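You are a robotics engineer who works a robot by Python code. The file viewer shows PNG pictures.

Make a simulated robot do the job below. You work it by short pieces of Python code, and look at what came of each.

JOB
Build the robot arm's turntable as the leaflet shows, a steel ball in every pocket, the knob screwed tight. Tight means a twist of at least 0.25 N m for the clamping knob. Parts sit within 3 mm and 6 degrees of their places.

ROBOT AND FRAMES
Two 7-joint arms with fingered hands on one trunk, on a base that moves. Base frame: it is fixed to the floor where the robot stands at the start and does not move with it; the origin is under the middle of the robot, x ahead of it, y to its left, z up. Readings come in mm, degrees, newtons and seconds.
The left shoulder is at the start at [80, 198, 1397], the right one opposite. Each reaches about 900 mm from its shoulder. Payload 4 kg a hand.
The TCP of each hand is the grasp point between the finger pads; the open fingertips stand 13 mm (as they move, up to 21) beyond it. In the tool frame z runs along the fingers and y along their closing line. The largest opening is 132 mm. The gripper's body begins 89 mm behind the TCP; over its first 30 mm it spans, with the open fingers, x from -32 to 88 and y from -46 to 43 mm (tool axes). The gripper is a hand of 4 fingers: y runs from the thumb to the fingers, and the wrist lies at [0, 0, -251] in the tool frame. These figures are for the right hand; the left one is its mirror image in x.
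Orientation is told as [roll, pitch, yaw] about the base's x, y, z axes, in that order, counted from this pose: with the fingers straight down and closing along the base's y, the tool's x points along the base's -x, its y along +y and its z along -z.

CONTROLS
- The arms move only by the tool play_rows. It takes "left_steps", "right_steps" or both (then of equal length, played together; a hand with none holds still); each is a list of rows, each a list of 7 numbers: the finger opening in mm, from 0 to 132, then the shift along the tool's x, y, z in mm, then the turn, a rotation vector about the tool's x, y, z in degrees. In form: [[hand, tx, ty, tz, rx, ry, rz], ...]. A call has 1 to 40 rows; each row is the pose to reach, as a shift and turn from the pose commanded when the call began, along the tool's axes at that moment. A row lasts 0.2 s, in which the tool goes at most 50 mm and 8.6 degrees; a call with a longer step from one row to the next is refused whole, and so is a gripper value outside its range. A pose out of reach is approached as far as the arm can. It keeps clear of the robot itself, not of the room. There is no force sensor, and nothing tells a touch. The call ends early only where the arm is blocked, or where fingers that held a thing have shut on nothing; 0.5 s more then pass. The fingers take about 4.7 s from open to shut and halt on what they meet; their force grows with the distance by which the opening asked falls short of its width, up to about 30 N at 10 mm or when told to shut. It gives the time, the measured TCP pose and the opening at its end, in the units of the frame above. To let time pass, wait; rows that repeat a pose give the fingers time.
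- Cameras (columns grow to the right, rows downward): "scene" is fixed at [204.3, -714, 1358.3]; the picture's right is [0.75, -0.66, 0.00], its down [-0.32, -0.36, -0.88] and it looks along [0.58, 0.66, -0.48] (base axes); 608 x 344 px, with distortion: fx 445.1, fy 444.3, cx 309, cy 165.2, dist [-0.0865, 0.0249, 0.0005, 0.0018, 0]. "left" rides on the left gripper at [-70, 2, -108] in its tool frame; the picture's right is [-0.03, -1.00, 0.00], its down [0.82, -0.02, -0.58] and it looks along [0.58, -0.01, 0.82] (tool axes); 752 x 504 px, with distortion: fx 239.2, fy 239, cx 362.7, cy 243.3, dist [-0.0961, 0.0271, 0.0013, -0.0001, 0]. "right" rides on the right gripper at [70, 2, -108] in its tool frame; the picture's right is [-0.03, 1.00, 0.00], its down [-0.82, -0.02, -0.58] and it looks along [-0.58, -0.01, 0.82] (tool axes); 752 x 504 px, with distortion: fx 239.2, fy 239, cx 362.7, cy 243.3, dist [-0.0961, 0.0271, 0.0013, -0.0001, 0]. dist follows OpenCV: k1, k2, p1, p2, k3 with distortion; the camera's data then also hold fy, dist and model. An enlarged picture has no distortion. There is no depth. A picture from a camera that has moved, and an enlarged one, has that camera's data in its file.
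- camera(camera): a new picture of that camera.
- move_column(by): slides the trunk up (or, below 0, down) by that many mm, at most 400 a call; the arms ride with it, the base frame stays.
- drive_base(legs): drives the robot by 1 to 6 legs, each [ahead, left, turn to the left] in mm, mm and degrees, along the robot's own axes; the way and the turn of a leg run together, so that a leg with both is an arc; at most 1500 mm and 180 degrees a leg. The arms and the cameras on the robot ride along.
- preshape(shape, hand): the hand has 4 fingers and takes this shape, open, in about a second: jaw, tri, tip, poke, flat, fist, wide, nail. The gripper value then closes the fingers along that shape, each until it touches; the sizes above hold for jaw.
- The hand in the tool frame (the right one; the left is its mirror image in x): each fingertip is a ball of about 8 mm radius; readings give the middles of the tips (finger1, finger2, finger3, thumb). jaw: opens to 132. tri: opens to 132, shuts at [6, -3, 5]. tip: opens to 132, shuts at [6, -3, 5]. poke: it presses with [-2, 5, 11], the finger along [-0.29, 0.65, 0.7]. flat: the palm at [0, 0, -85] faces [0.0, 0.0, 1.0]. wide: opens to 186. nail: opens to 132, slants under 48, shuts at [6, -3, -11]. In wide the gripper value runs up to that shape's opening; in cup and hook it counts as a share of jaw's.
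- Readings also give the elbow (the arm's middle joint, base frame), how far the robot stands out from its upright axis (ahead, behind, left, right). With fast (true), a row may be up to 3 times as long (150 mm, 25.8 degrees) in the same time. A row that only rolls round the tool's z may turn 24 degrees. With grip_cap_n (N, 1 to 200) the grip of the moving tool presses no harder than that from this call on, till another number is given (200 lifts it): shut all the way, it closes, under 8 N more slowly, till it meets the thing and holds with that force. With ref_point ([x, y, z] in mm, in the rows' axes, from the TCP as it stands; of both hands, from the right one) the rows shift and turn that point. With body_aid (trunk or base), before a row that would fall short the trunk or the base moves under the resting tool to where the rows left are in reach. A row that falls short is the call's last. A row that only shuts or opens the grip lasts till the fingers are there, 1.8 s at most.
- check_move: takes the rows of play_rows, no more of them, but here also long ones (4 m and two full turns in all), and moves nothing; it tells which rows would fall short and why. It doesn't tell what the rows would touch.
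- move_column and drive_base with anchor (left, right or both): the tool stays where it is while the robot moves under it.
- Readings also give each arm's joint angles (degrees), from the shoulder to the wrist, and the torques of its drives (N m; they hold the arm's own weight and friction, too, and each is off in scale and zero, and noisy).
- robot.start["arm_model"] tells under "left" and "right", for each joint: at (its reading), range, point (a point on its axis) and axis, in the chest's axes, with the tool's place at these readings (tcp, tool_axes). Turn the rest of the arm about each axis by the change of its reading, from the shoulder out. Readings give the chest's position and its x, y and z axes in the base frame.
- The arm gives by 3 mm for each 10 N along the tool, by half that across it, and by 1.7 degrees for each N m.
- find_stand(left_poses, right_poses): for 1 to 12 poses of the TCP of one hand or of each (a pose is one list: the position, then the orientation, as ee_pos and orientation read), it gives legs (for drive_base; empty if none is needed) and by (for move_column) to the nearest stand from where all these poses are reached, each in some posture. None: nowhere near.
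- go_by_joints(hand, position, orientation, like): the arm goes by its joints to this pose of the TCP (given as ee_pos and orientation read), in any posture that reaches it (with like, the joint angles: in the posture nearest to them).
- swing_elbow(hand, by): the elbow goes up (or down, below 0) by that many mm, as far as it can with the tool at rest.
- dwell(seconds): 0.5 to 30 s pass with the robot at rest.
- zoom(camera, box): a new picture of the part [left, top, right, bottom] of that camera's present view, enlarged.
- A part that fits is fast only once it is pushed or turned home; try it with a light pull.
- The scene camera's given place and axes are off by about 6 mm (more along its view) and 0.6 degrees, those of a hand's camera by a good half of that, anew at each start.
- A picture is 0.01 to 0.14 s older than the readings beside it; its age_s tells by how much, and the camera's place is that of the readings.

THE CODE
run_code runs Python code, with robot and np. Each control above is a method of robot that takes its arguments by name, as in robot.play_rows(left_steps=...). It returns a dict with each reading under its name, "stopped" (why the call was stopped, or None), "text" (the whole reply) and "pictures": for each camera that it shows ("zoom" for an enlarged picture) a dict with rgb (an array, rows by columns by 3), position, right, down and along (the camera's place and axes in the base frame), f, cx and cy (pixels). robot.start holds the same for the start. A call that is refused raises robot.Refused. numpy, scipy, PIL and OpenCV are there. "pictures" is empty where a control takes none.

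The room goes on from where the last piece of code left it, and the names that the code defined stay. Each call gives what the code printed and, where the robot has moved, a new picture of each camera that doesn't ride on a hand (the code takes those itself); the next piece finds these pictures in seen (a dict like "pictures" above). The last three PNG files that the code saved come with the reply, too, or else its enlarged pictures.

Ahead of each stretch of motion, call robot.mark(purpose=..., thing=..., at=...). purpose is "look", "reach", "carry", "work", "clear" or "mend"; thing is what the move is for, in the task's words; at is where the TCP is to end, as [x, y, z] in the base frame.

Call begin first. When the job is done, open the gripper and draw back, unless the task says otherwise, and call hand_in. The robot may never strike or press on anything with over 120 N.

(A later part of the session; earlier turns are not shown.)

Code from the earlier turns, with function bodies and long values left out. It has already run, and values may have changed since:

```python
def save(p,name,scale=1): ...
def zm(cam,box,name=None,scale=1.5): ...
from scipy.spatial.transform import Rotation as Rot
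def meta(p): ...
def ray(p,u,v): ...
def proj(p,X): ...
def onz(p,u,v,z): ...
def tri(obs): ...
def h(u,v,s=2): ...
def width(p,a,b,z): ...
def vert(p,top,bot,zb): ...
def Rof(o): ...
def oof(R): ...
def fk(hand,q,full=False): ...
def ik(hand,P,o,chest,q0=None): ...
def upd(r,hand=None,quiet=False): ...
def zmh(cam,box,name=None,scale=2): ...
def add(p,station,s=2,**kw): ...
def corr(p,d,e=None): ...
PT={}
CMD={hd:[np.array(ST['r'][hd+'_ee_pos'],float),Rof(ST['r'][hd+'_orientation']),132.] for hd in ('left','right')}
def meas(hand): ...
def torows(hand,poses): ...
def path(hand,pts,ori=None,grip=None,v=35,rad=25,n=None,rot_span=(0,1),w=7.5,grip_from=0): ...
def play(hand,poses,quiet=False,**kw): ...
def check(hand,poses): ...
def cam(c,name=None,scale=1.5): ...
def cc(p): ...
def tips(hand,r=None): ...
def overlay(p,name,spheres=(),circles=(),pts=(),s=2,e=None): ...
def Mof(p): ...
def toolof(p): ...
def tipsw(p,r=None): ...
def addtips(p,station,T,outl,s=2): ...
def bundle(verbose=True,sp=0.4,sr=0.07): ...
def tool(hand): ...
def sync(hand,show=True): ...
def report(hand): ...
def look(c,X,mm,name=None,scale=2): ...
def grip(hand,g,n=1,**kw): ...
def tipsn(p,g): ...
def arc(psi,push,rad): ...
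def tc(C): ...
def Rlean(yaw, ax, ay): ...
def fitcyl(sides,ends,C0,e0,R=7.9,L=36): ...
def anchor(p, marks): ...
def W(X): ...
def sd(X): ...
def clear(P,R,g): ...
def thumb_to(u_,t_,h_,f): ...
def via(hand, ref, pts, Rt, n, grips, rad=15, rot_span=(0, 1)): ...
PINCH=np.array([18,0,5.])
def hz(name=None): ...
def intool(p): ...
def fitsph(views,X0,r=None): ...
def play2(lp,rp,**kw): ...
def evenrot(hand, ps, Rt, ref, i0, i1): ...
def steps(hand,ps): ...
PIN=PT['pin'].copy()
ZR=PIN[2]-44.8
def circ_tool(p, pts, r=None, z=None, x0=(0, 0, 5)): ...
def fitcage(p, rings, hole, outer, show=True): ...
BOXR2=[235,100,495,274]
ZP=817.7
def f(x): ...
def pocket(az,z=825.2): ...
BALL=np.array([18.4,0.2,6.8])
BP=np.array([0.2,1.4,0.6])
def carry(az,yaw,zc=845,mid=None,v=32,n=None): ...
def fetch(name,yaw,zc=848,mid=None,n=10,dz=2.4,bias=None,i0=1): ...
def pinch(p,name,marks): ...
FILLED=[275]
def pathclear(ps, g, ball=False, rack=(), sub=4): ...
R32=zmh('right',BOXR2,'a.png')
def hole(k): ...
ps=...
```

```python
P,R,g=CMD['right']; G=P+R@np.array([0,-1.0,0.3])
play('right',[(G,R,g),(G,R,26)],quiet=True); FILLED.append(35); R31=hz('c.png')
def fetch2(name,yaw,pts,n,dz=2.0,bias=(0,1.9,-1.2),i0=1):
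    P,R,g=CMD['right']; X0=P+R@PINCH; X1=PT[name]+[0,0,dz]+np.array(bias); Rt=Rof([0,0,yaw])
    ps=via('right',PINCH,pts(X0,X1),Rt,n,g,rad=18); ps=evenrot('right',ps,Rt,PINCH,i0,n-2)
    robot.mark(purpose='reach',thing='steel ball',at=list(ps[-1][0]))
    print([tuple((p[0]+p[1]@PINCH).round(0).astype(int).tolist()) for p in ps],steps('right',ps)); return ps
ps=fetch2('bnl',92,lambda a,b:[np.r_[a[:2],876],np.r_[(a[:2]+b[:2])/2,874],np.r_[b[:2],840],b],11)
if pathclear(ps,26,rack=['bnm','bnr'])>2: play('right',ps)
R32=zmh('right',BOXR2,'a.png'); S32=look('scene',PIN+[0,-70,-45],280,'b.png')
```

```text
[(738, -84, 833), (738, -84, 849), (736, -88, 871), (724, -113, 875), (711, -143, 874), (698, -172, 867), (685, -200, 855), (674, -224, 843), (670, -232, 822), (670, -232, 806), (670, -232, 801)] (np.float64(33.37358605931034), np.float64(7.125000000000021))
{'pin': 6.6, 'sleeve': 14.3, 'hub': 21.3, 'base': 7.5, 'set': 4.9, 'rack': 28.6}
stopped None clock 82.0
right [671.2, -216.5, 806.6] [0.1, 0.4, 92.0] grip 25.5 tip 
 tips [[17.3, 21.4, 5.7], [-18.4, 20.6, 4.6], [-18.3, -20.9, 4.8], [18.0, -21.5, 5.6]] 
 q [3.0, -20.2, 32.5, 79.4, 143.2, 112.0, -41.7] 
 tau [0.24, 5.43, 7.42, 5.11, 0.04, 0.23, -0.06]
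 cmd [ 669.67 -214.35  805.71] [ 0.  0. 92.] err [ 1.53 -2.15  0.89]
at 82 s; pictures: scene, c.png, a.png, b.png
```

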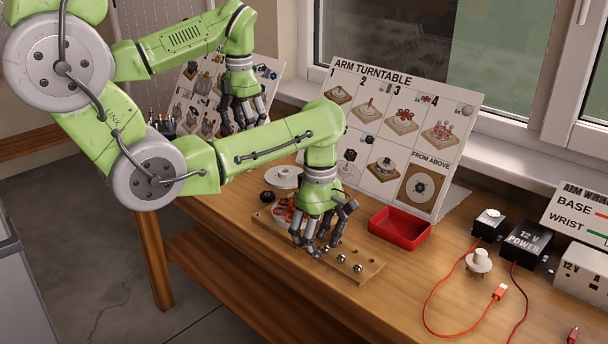

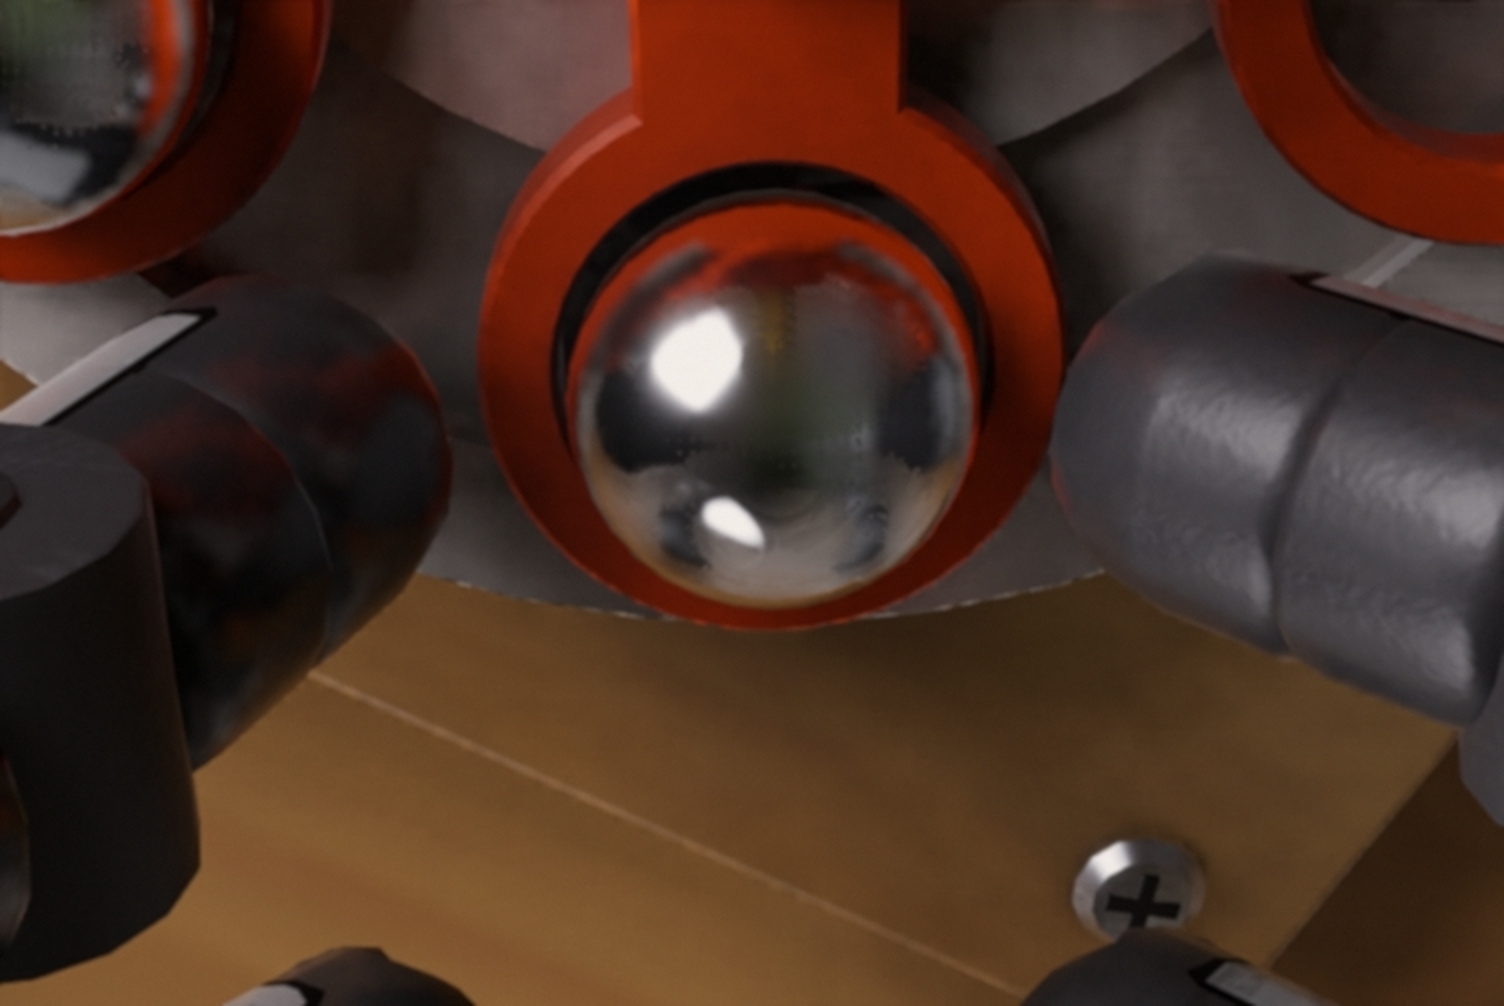

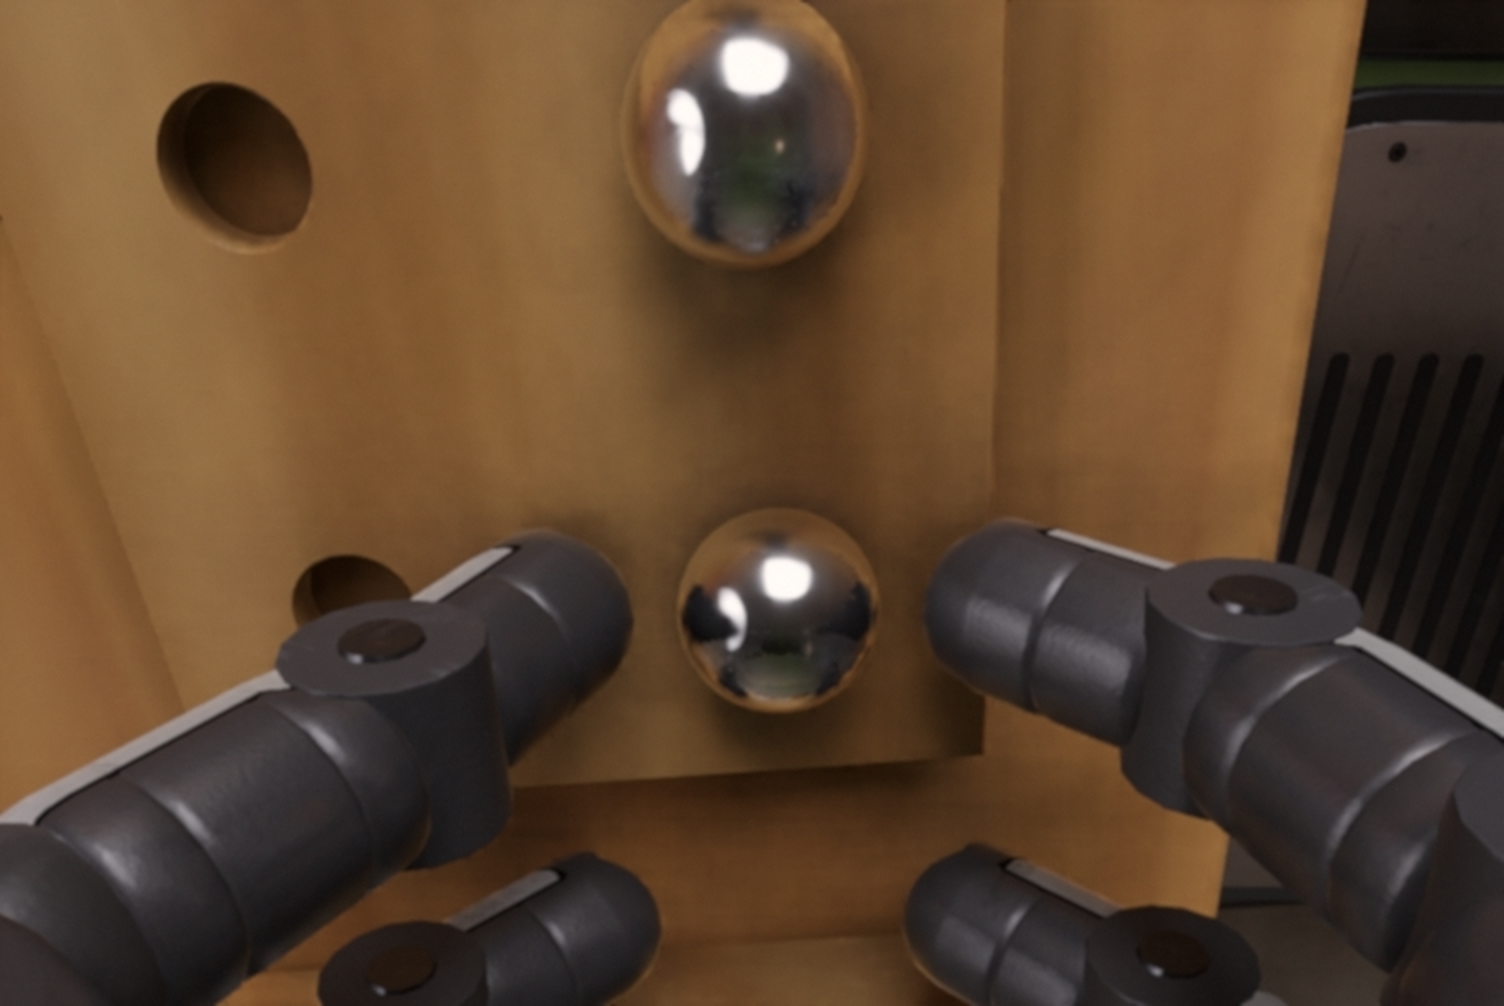

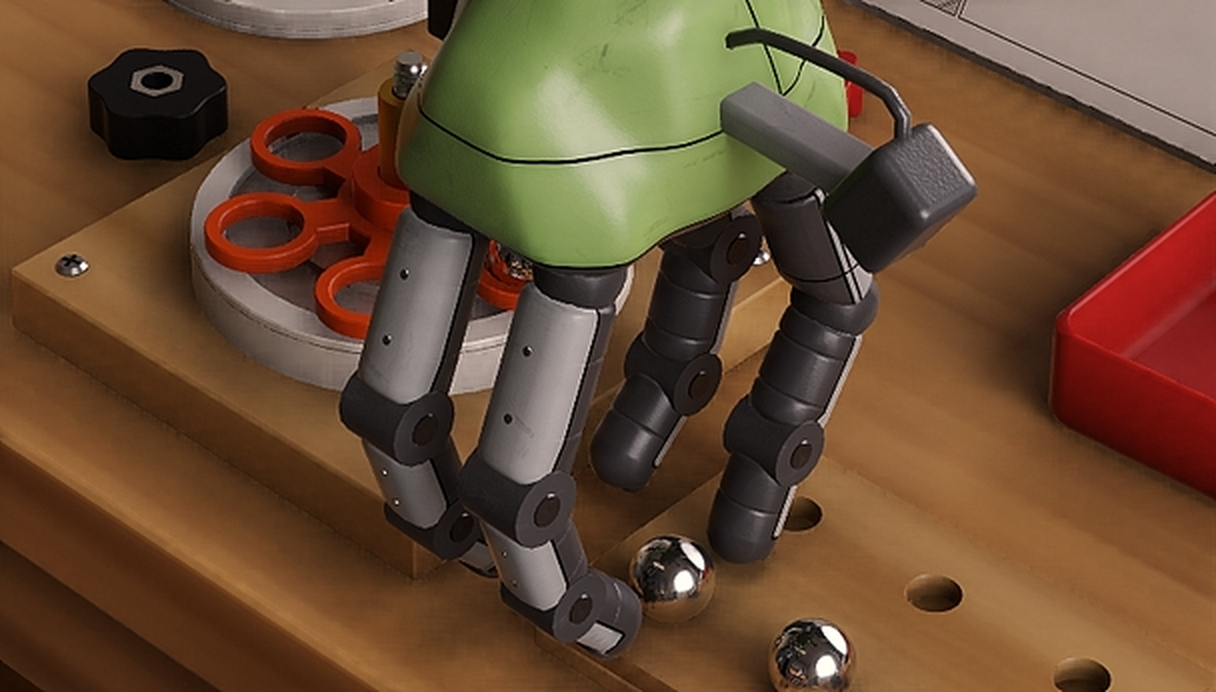

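```python
def pinch(p,name,marks,zmax=1.2):
    qa,dx=anchor(p,marks); P,R=toolof(p); b=R.T@(PT[name]-P-dx); c=b-np.array([18.0,0.2,6.8]); c[2]=min(c[2],zmax); print('ball in tool',b,'corr',c)
    assert np.abs(c).max()<3.5
    P,R,g=CMD['right']; G=P+R@c
    r=play('right',([(G,R,g)] if np.abs(c).max()>0.35 else [])+[(G if np.abs(c).max()>0.35 else P,R,14)],grip_cap_n=1.5,quiet=True); t=np.array(r['right_fingertips']); gap=t[0,1]-t[3,1]-16; print('grip',r['right_grip_width'],gap,'bias',G+R@np.array([18.0,0.2,6.8])-PT[name])
    return gap>14
def carry2(az,yaw,pts,n,rot_span=(0.15,0.9)):
    P,R,g=CMD['right']; X0=P+R@BALL; X1=pocket(az)+BP; Rt=Rof([0,0,yaw])
    ps=via('right',BALL,pts(X0,X1),Rt,n,g,rad=18,rot_span=rot_span)
    robot.mark(purpose='carry',thing='steel ball',at=list(ps[-1][0]))
    print([tuple((p[0]+p[1]@BALL).round(0).astype(int).tolist()) for p in ps],steps('right',ps)); return ps
BP=np.array([0.1,1.0,0.6])
if pinch(R32,'bnl',[('bnl',(779,610)),('bnm',(744,130)),(hole('bfm'),(235,170)),('rk_nl',(983,754))],0.7):
    ps=carry2(95,95,lambda a,b:[np.r_[a[:2],842],[690,-150,878],np.r_[b[:2],878],b],11)
    t=robot.check_move(right_steps=torows('right',ps))['text']; print(t)
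    if pathclear(ps,17,True,['bnm','bnr'])>1.5 and t.startswith('every'): play('right',ps)
R30=hz('a.png'); S30=look('scene',PIN+[0,-15,-35],160,'b.png')
```

```text
anchor shift [-0.33  0.61  0.85]
ball in tool [17.52  0.33  7.58] corr [-0.48  0.13  0.7 ]
grip 21.8 21.200000000000003 bias [-0.35  2.37 -1.7 ]
[(670, -232, 804), (670, -232, 821), (672, -225, 844), (678, -198, 857), (686, -167, 870), (692, -134, 878), (697, -100, 878), (702, -71, 873), (702, -67, 848), (702, -67, 832), (702, -67, 826)] (np.float64(35.09456303738024), np.float64(0.543951915852741))
every row is in reach
right fingertips at the last pose, as now bent (base frame): [[682.0, -70.0, 826.0], [684.0, -34.0, 827.0], [717.0, -31.0, 827.0], [720.0, -68.0, 826.0]]
{'pin': 10.3, 'sleeve': 18.6, 'hub': 13.9, 'base': 3.1, 'set': 9.3, 'rack': 23.2}
stopped stopped in row 5 (right hand): the held thing left the tool; the commanded pose is now the measured one clock 84.3
right [682.8, -164.3, 869.8] [-0.1, 0.6, 92.7] grip 16.4 tip 
 tips [[18.3, 15.6, 4.4], [-17.8, 15.0, 5.3], [-18.2, -14.8, 4.8], [18.8, -14.3, 5.9]] 
 q [-6.4, -22.1, 40.7, 83.1, 134.4, 126.9, -41.5] 
 tau [1.04, 7.34, 9.12, 6.02, -0.05, 0.03, -0.09]
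clock: 84.3
left_ee_pos: [721.2, 100.7, 925.9]
left_orientation: [0.4, 0.2, 5.2]
left_grip_width: 34.1
left_shape: jaw
left_fingertips: [[-18.0, 26.1, 4.6], [17.9, 26.4, 5.7], [18.0, -25.1, 5.5], [-18.9, -26.0, 5.6]]
left_joint angles: [-14.7, -19.7, 57.9, 67.3, 130.3, 133.8, -119.6]
left_joint torques: [0.83, 7.89, 7.52, 8.77, -0.08, 0.06, 0.03]
left_elbow: [423.7, 176.1, 1133.9]
right_ee_pos: [682.8, -164.3, 869.8]
right_orientation: [-0.1, 0.6, 92.7]
right_grip_width: 16.4
right_shape: tip
right_fingertips: [[18.3, 15.6, 4.4], [-17.8, 15.0, 5.3], [-18.2, -14.8, 4.8], [18.8, -14.3, 5.9]]
right_joint angles: [-6.4, -22.1, 40.7, 83.1, 134.4, 126.9, -41.5]
right_joint torques: [1.04, 7.34, 9.12, 6.02, -0.05, 0.03, -0.09]
right_elbow: [377.9, -197.5, 1097.3]
right joints allow a turn about the tool's z of: [220.0, -140.0]
trunk travel left (down, up): [-809.0, 31.0]
robot x, y, heading: [271.7, -1.4, -0.0]
stands out: [544.0, 275.0, 281.0, 275.0]
chest position: [274.8, 0.8, 1397.6]
chest axes: [[1.0, -0.0014, -0.0019], [0.0014, 1.0, -0.0004], [0.0019, 0.0004, 1.0]]
stopped in row 5 (right hand): the held thing left the tool; the commanded pose is now the measured one
 cmd [700.76 -49.13 832.6 ] [ 0.  0. 95.] err [ -17.96 -115.17   37.2 ]
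at 84 s; pictures: scene, a.png, b.png
```

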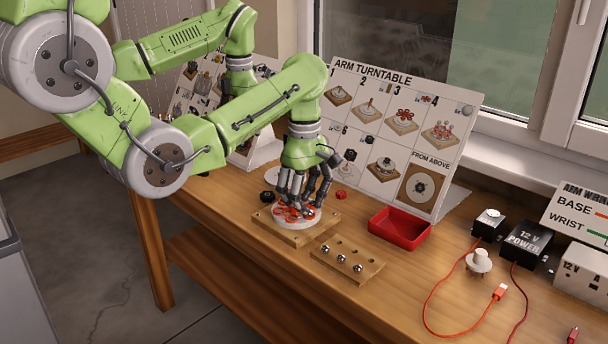

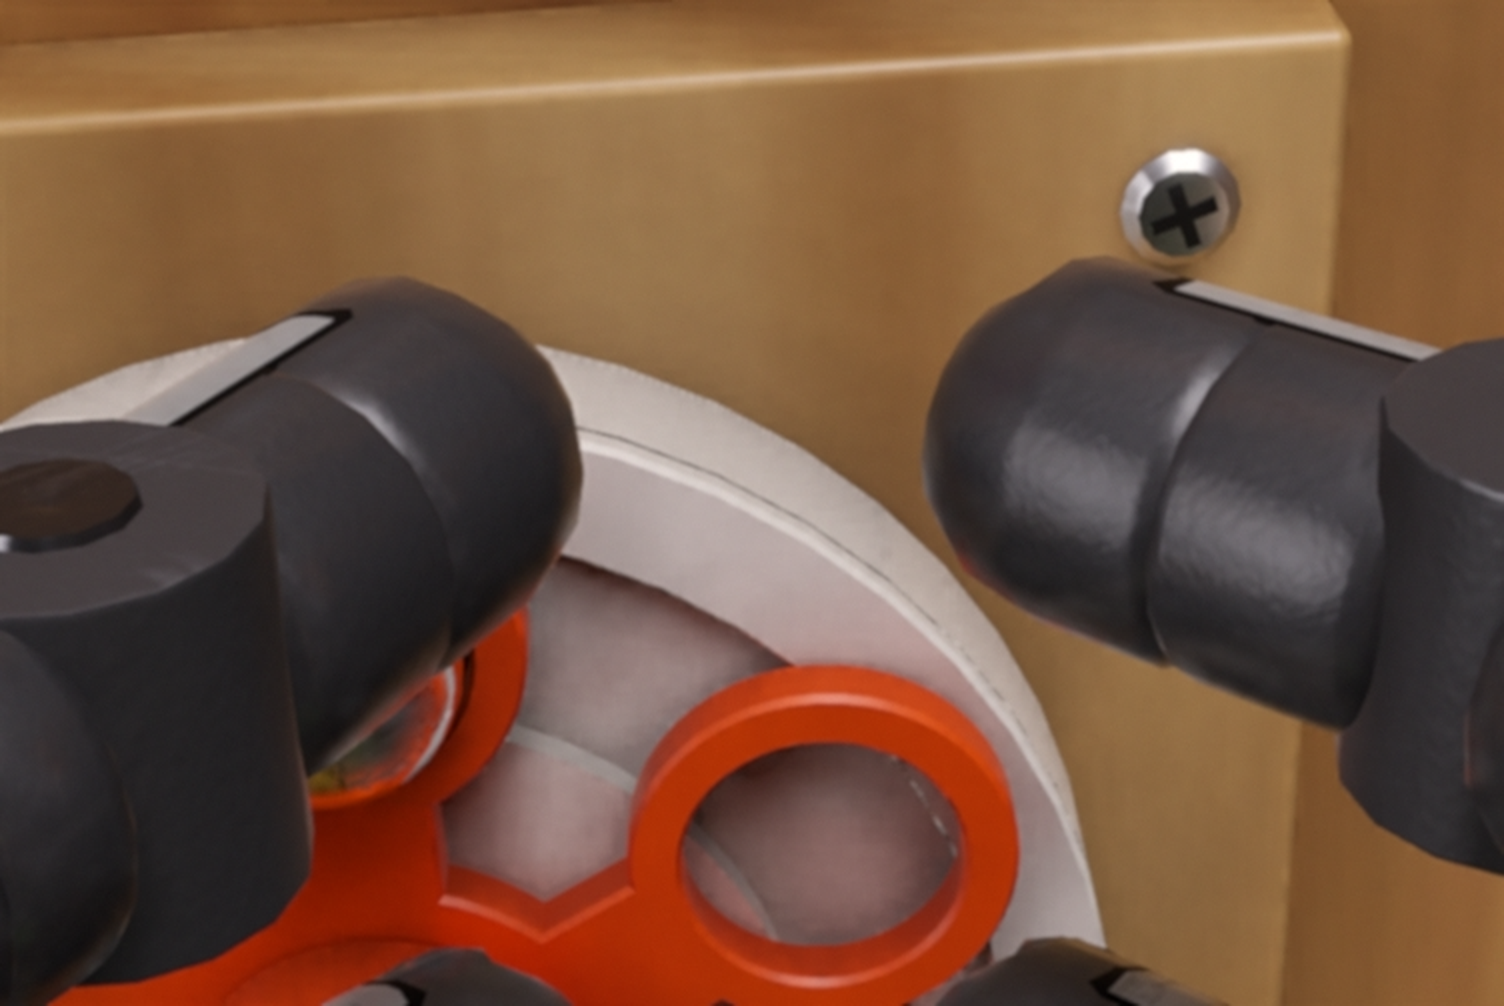

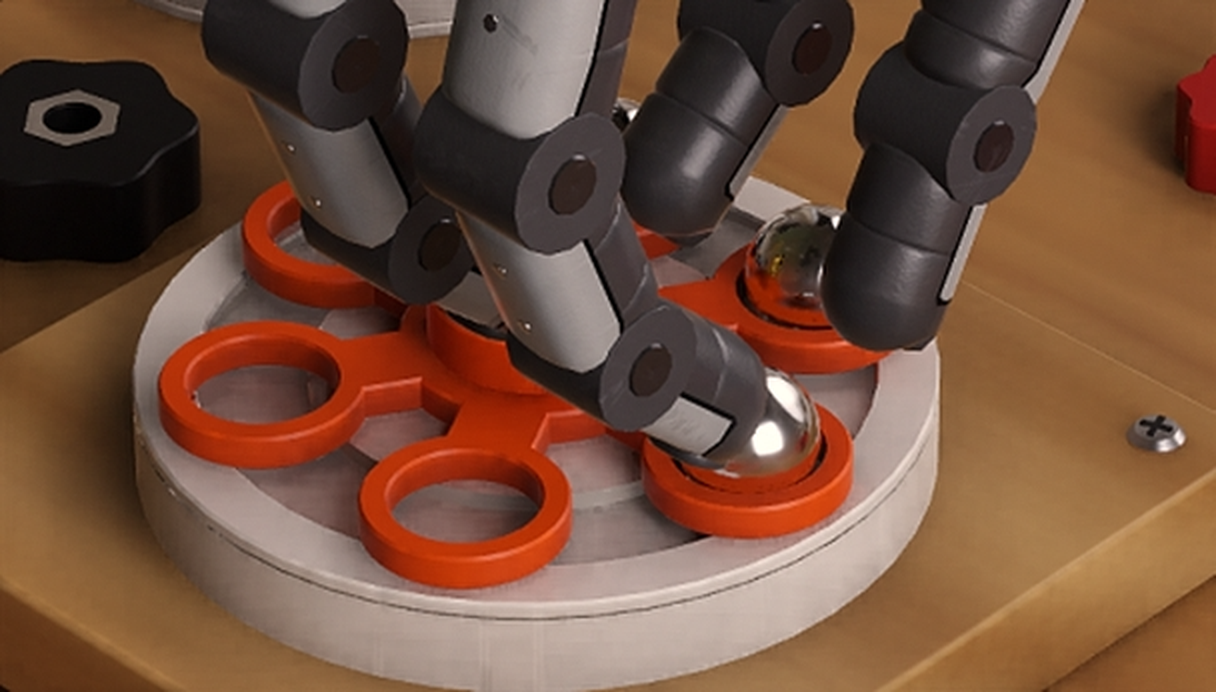

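```python
sync('right'); CMD['right'][0]=(CMD['right'][0]+meas('right')[0])/2; CMD['right'][2]=26
ps=fetch2('bnl',93,lambda a,b:[np.r_[b[:2],840],b],7,dz=3.0,bias=(-0.2,0.5,-0.3))
robot.mark(purpose='mend',thing='steel ball',at=list(ps[-1][0]))
S32=look('scene',PT['bnm'],160,'b.png')
q=cc(S32); print((proj(q,PT['bnl'])+.5)*2-.5)
if pathclear(ps,26,rack=['bnm','bnr'])>2: play('right',ps)
R32=zmh('right',BOXR2,'a.png')
```

```text
right tool [ 681.17 -163.94  870.59] [-0.13  0.67 92.64] vs cmd [ -19.59 -114.82   37.99] [-0.66 -0.17 -2.36]
[(682, -187, 863), (679, -198, 857), (675, -214, 850), (671, -229, 838), (670, -234, 821), (670, -234, 808), (670, -234, 803)] (np.float64(19.426488003726526), np.float64(0.19363699304659923))
[386.71 208.09]
{'pin': 29.4, 'sleeve': 28.5, 'hub': 38.4, 'base': 10.9, 'set': 24.1, 'rack': 27.6}
stopped None clock 86.1
right [670.2, -215.4, 808.7] [0.0, -0.3, 93.3] grip 27.4 tip 
 tips [[18.1, 21.0, 5.6], [-18.6, 21.2, 5.5], [-17.6, -21.2, 5.3], [18.4, -20.2, 5.4]] 
 q [3.3, -20.6, 32.7, 80.1, 143.4, 112.5, -43.5] 
 tau [0.11, 6.38, 8.59, 6.46, -0.03, -0.1, -0.01]
 cmd [ 669.16 -215.77  807.61] [ 0.  0. 93.] err [1.04 0.37 1.09]
at 86 s; pictures: scene, b.png, a.png
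```

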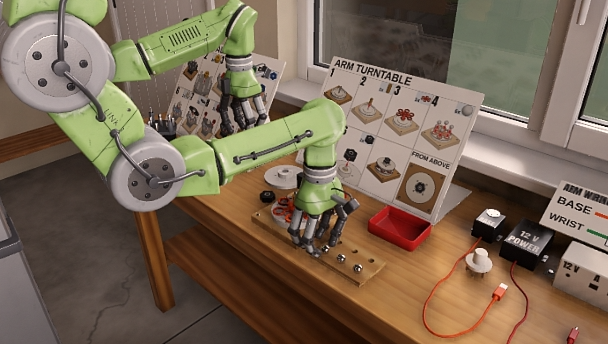

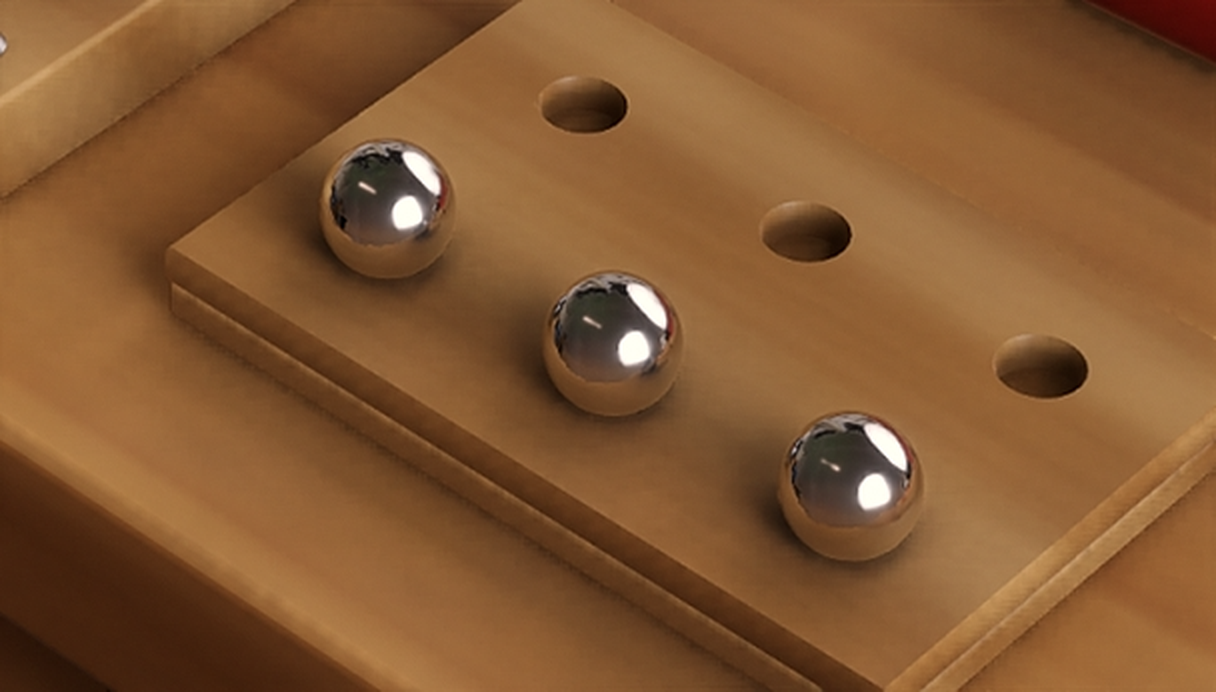

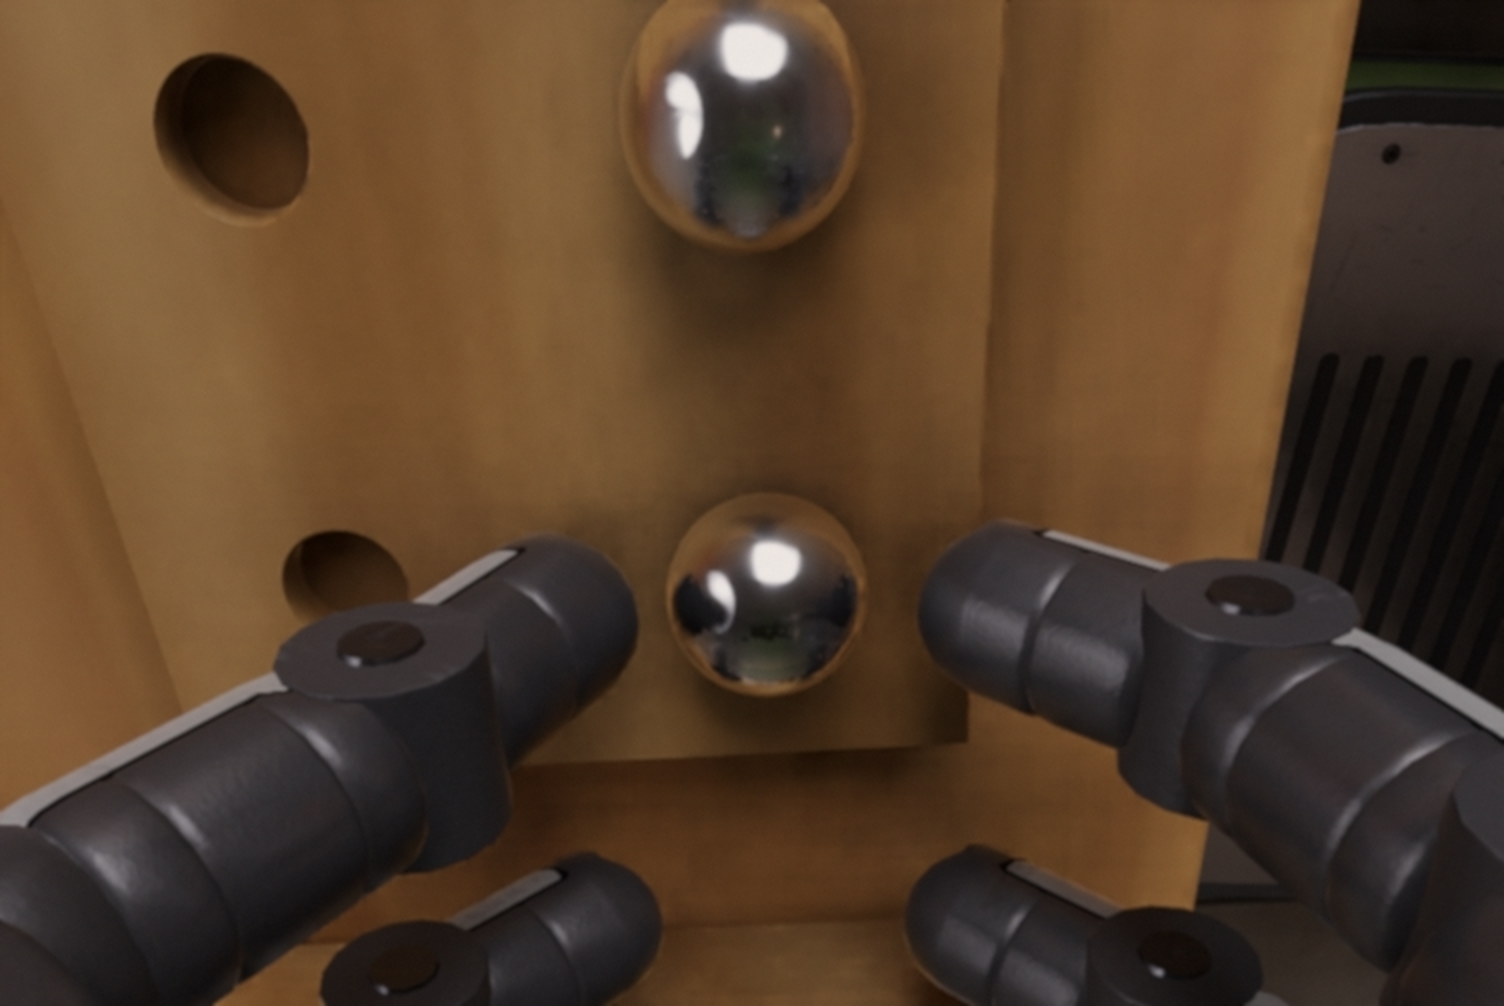

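```python
def pinch(p,name,marks,zt=7.9):
    qa,dx=anchor(p,marks); P,R=toolof(p); b=R.T@(PT[name]-P-dx); c=b-np.array([18.0,0.2,zt]); print('ball in tool',b,'corr',c)
    assert np.abs(c).max()<3.5
    P,R,g=CMD['right']; big=np.abs(c).max()>0.35; G=P+R@c
    r=play('right',([(G,R,g)] if big else [])+[(G if big else P,R,14)],grip_cap_n=1.5); t=np.array(r['right_fingertips']); gap=t[0,1]-t[3,1]-16; print('grip',r['right_grip_width'],gap,'bias',G+R@np.array([18.0,0.2,zt])-PT[name])
    return 14.5<gap<18.6
ok=pinch(R32,'bnl',[('bnl',(767,594)),('bnm',(742,117)),(hole('bfm'),(232,143)),('rk_nl',(967,742))]); print(ok)
R33=hz('a.png')
```

```text
anchor shift [-0.53 -0.2   0.57]
ball in tool [18.29 -0.73  9.35] corr [ 0.29 -0.93  1.45]
stopped None clock 87.4
right [671.0, -215.6, 807.8] [-0.1, -0.3, 93.3] grip 17.3 tip 
 tips [[18.5, 16.3, 5.7], [-17.3, 14.0, 3.6], [-17.9, -12.5, 2.7], [19.1, -15.7, 5.1]] 
 q [3.3, -20.4, 32.4, 79.8, 143.6, 112.0, -43.3] 
 tau [0.49, 6.8, 8.69, 6.23, -0.1, 0.03, -0.06]
 cmd [ 670.1  -216.01  806.16] [ 0.  0. 93.] err [0.9  0.41 1.64]
grip 17.3 16.0 bias [ 0.54  0.25 -1.65]
True
at 87 s; pictures: scene, a.png
```

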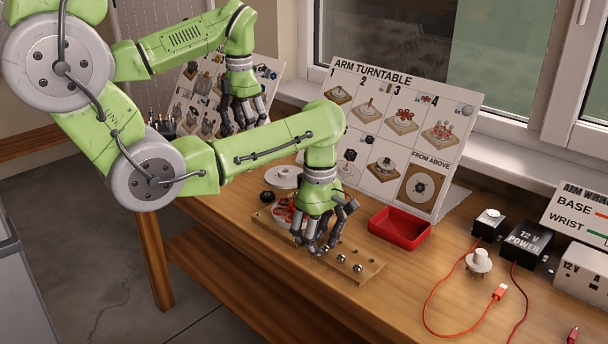

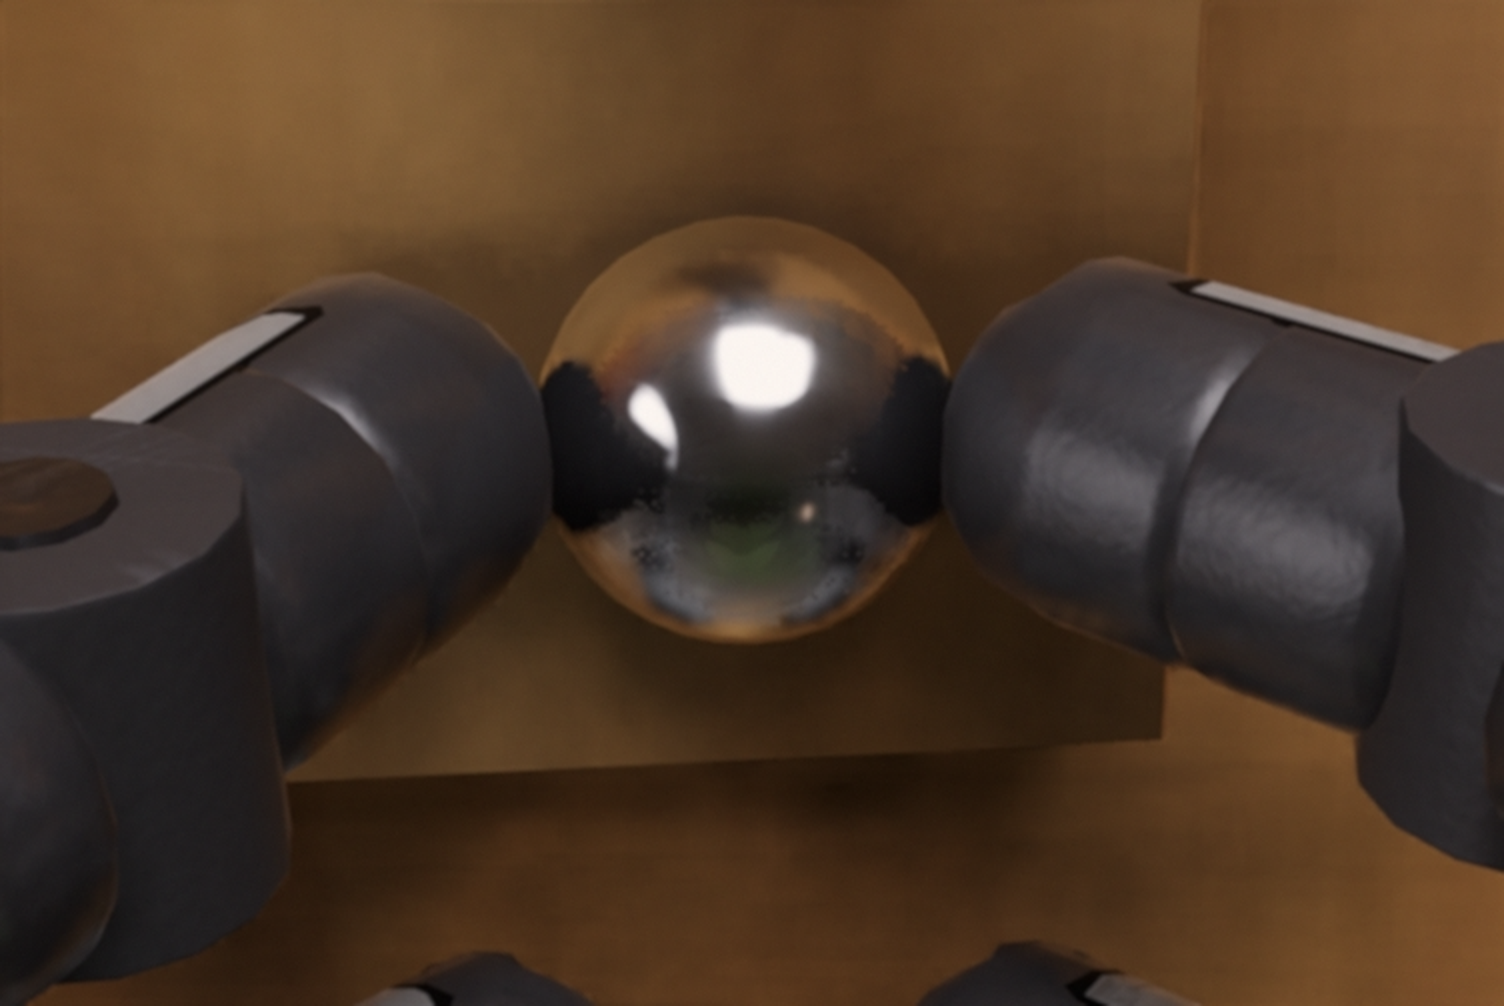

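```python
BP=np.array([0.9,-1.0,0.6])
ps=carry2(95,95,lambda a,b:[np.r_[a[:2],842],[690,-150,878],np.r_[b[:2],878],b],11)
if pathclear(ps,17,True,['bnm','bnr'])>1.5: play('right',ps)
R30=hz('a.png'); S30=look('scene',PIN+[0,-15,-35],160,'b.png')
```

```text
[(671, -234, 805), (671, -234, 822), (673, -226, 844), (679, -199, 857), (686, -169, 870), (692, -135, 878), (698, -101, 878), (702, -73, 872), (703, -69, 848), (703, -69, 832), (703, -69, 826)] (np.float64(34.95238157894826), np.float64(0.3626346105684958))
{'pin': 10.4, 'sleeve': 18.6, 'hub': 11.8, 'base': 3.1, 'set': 7.4, 'rack': 21.0}
stopped stopped in row 7 (right hand): the held thing left the tool; the commanded pose is now the measured one clock 89.2
right [694.4, -96.2, 885.7] [0.2, 0.0, 94.3] grip 14.3 tip 
 tips [[17.7, 14.4, 4.5], [-18.7, 14.1, 4.7], [-18.3, -14.0, 4.8], [18.3, -15.3, 4.4]] 
 q [-16.7, -17.0, 40.9, 80.1, 132.3, 131.0, -35.4] 
 tau [0.98, 8.01, 9.59, 6.47, -0.08, -0.09, -0.02]
clock: 89.2
left_ee_pos: [721.1, 101.6, 926.0]
left_orientation: [0.3, 0.2, 5.1]
left_grip_width: 34.1
left_shape: jaw
left_fingertips: [[-18.0, 26.1, 4.6], [17.9, 26.4, 5.7], [18.0, -25.1, 5.5], [-18.9, -26.0, 5.6]]
left_joint angles: [-14.8, -19.7, 57.9, 67.4, 130.3, 133.8, -119.6]
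left_joint torques: [1.05, 7.65, 7.44, 8.75, 0.0, 0.04, 0.0]
left_elbow: [423.7, 176.1, 1133.9]
right_ee_pos: [694.4, -96.2, 885.7]
right_orientation: [0.2, 0.0, 94.3]
right_grip_width: 14.3
right_shape: tip
right_fingertips: [[17.7, 14.4, 4.5], [-18.7, 14.1, 4.7], [-18.3, -14.0, 4.8], [18.3, -15.3, 4.4]]
right_joint angles: [-16.7, -17.0, 40.9, 80.1, 132.3, 131.0, -35.4]
right_joint torques: [0.98, 8.01, 9.59, 6.47, -0.08, -0.09, -0.02]
right_elbow: [401.1, -184.0, 1098.9]
right joints allow a turn about the tool's z of: [210.0, -140.0]
trunk travel left (down, up): [-809.0, 31.0]
robot x, y, heading: [271.7, -1.4, -0.0]
stands out: [544.0, 275.0, 281.0, 281.0]
chest position: [274.9, 1.2, 1398.6]
chest axes: [[1.0, -0.0015, -0.0021], [0.0015, 1.0, -0.0006], [0.0021, 0.0006, 1.0]]
stopped in row 7 (right hand): the held thing left the tool; the commanded pose is now the measured one
 cmd [701.56 -51.13 832.6 ] [ 0.  0. 95.] err [ -7.16 -45.07  53.1 ]
at 89 s; pictures: scene, a.png, b.png
```

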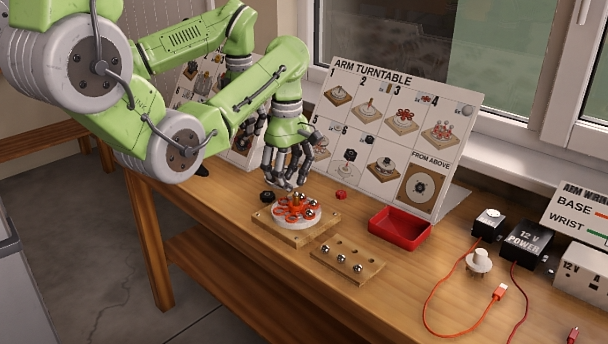

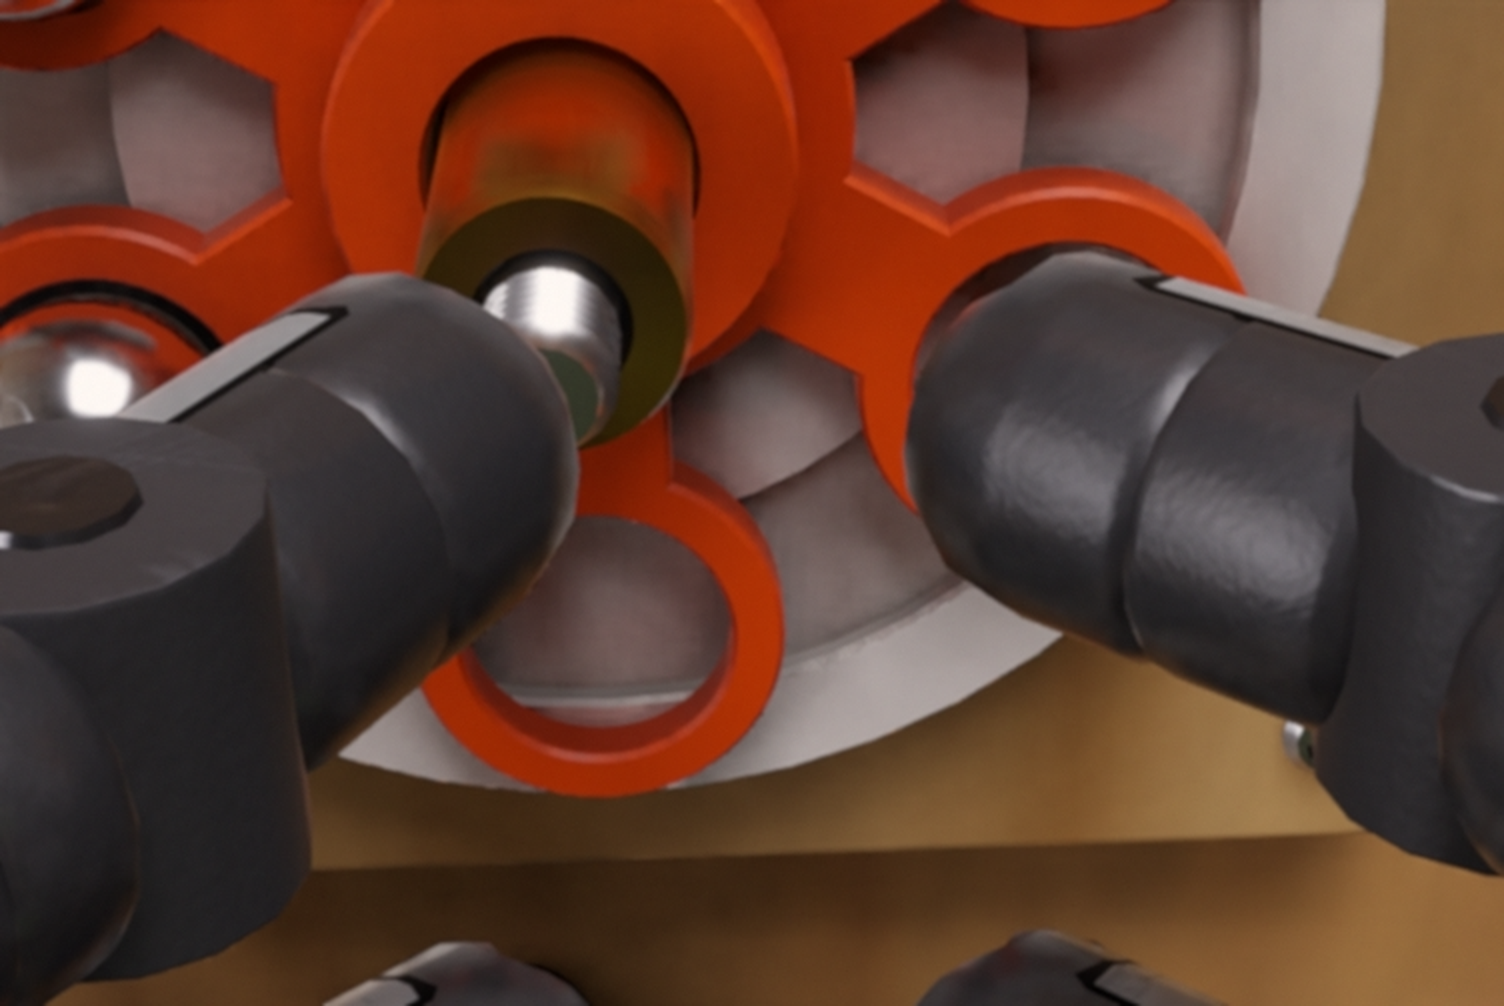

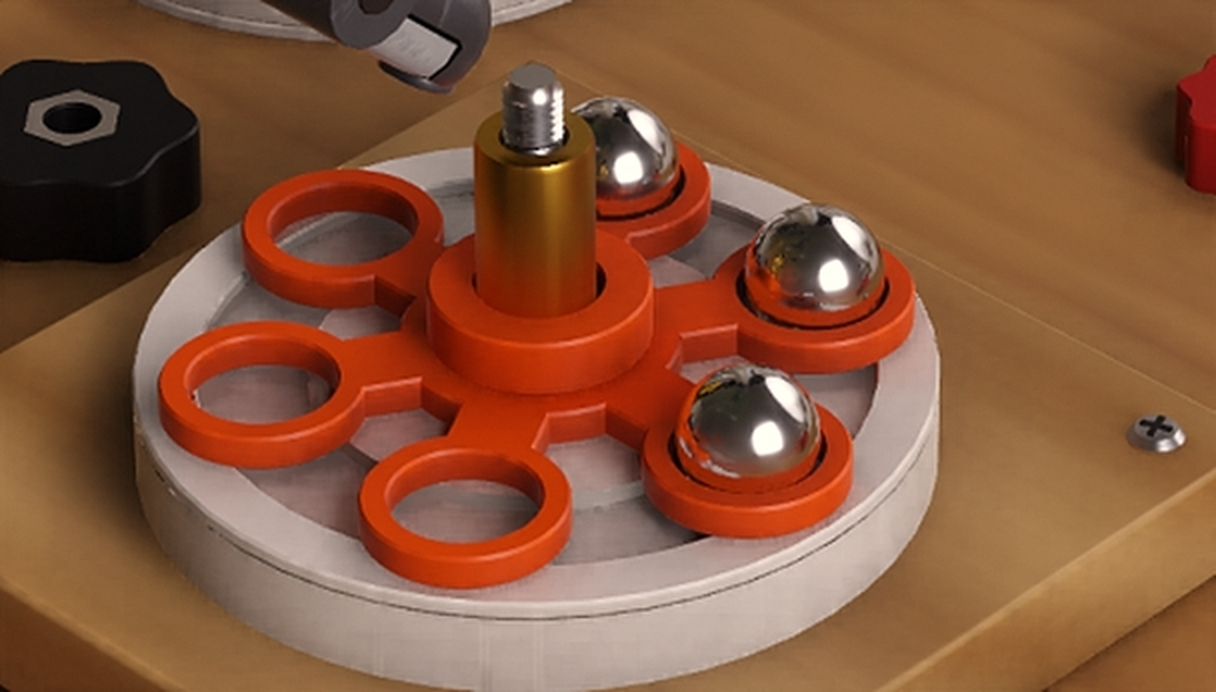

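```python
import inspect
look('scene',PT['bnm'],160,'rack.png')
```

```text
at 89 s; pictures: rack.png
```

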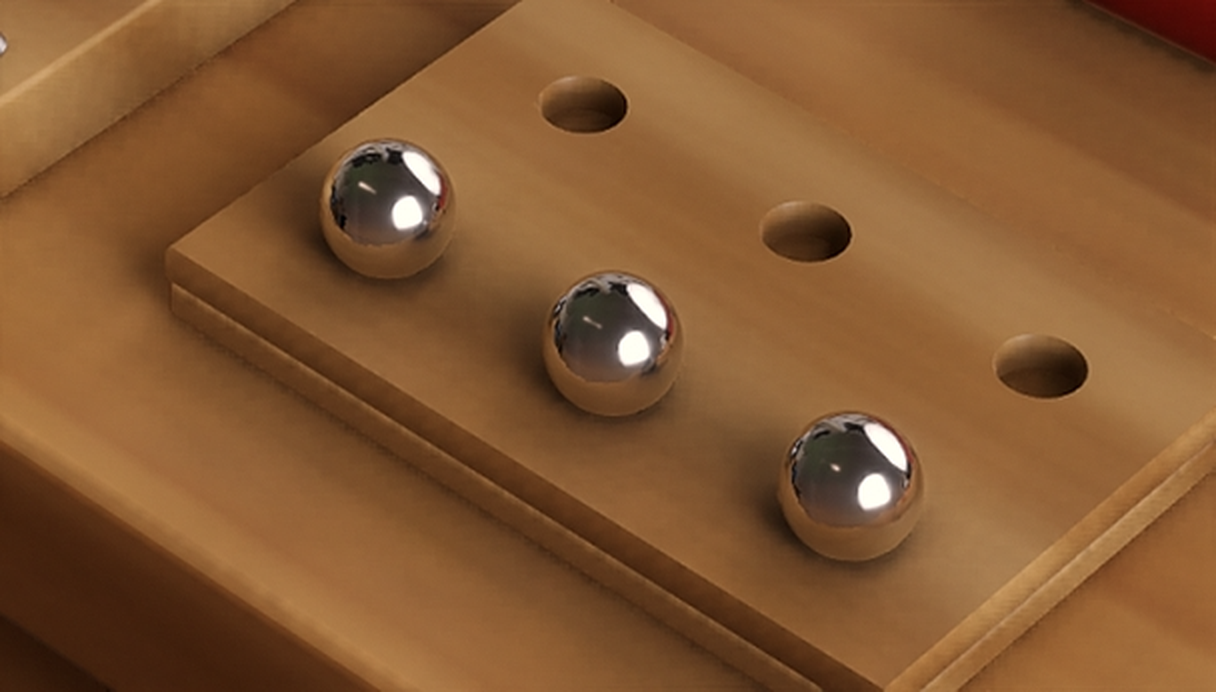

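```python
z=look('scene',PT['bnm'],160)
q=cc(z)
for k in ['bnl','bnm','bnr','rk_nl','rk_nr']:
    print(k,(proj(q,PT[k])+.5)*2-.5)
for k in ['bfl','bfm','bfr']:
    print(k,(proj(q,np.r_[PT[k][:2],792.95])+.5)*2-.5)
save(z,'rack.png',2)
```

```text
bnl [386.71 208.09]
bnm [612.09 343.1 ]
bnr [850.25 485.88]
rk_nl [168.11 248.64]
rk_nr [882.75 692.55]
bfl [582.53 106.65]
bfm [805.35 234.22]
bfr [1040.71  368.89]
at 89 s; pictures: rack.png
```

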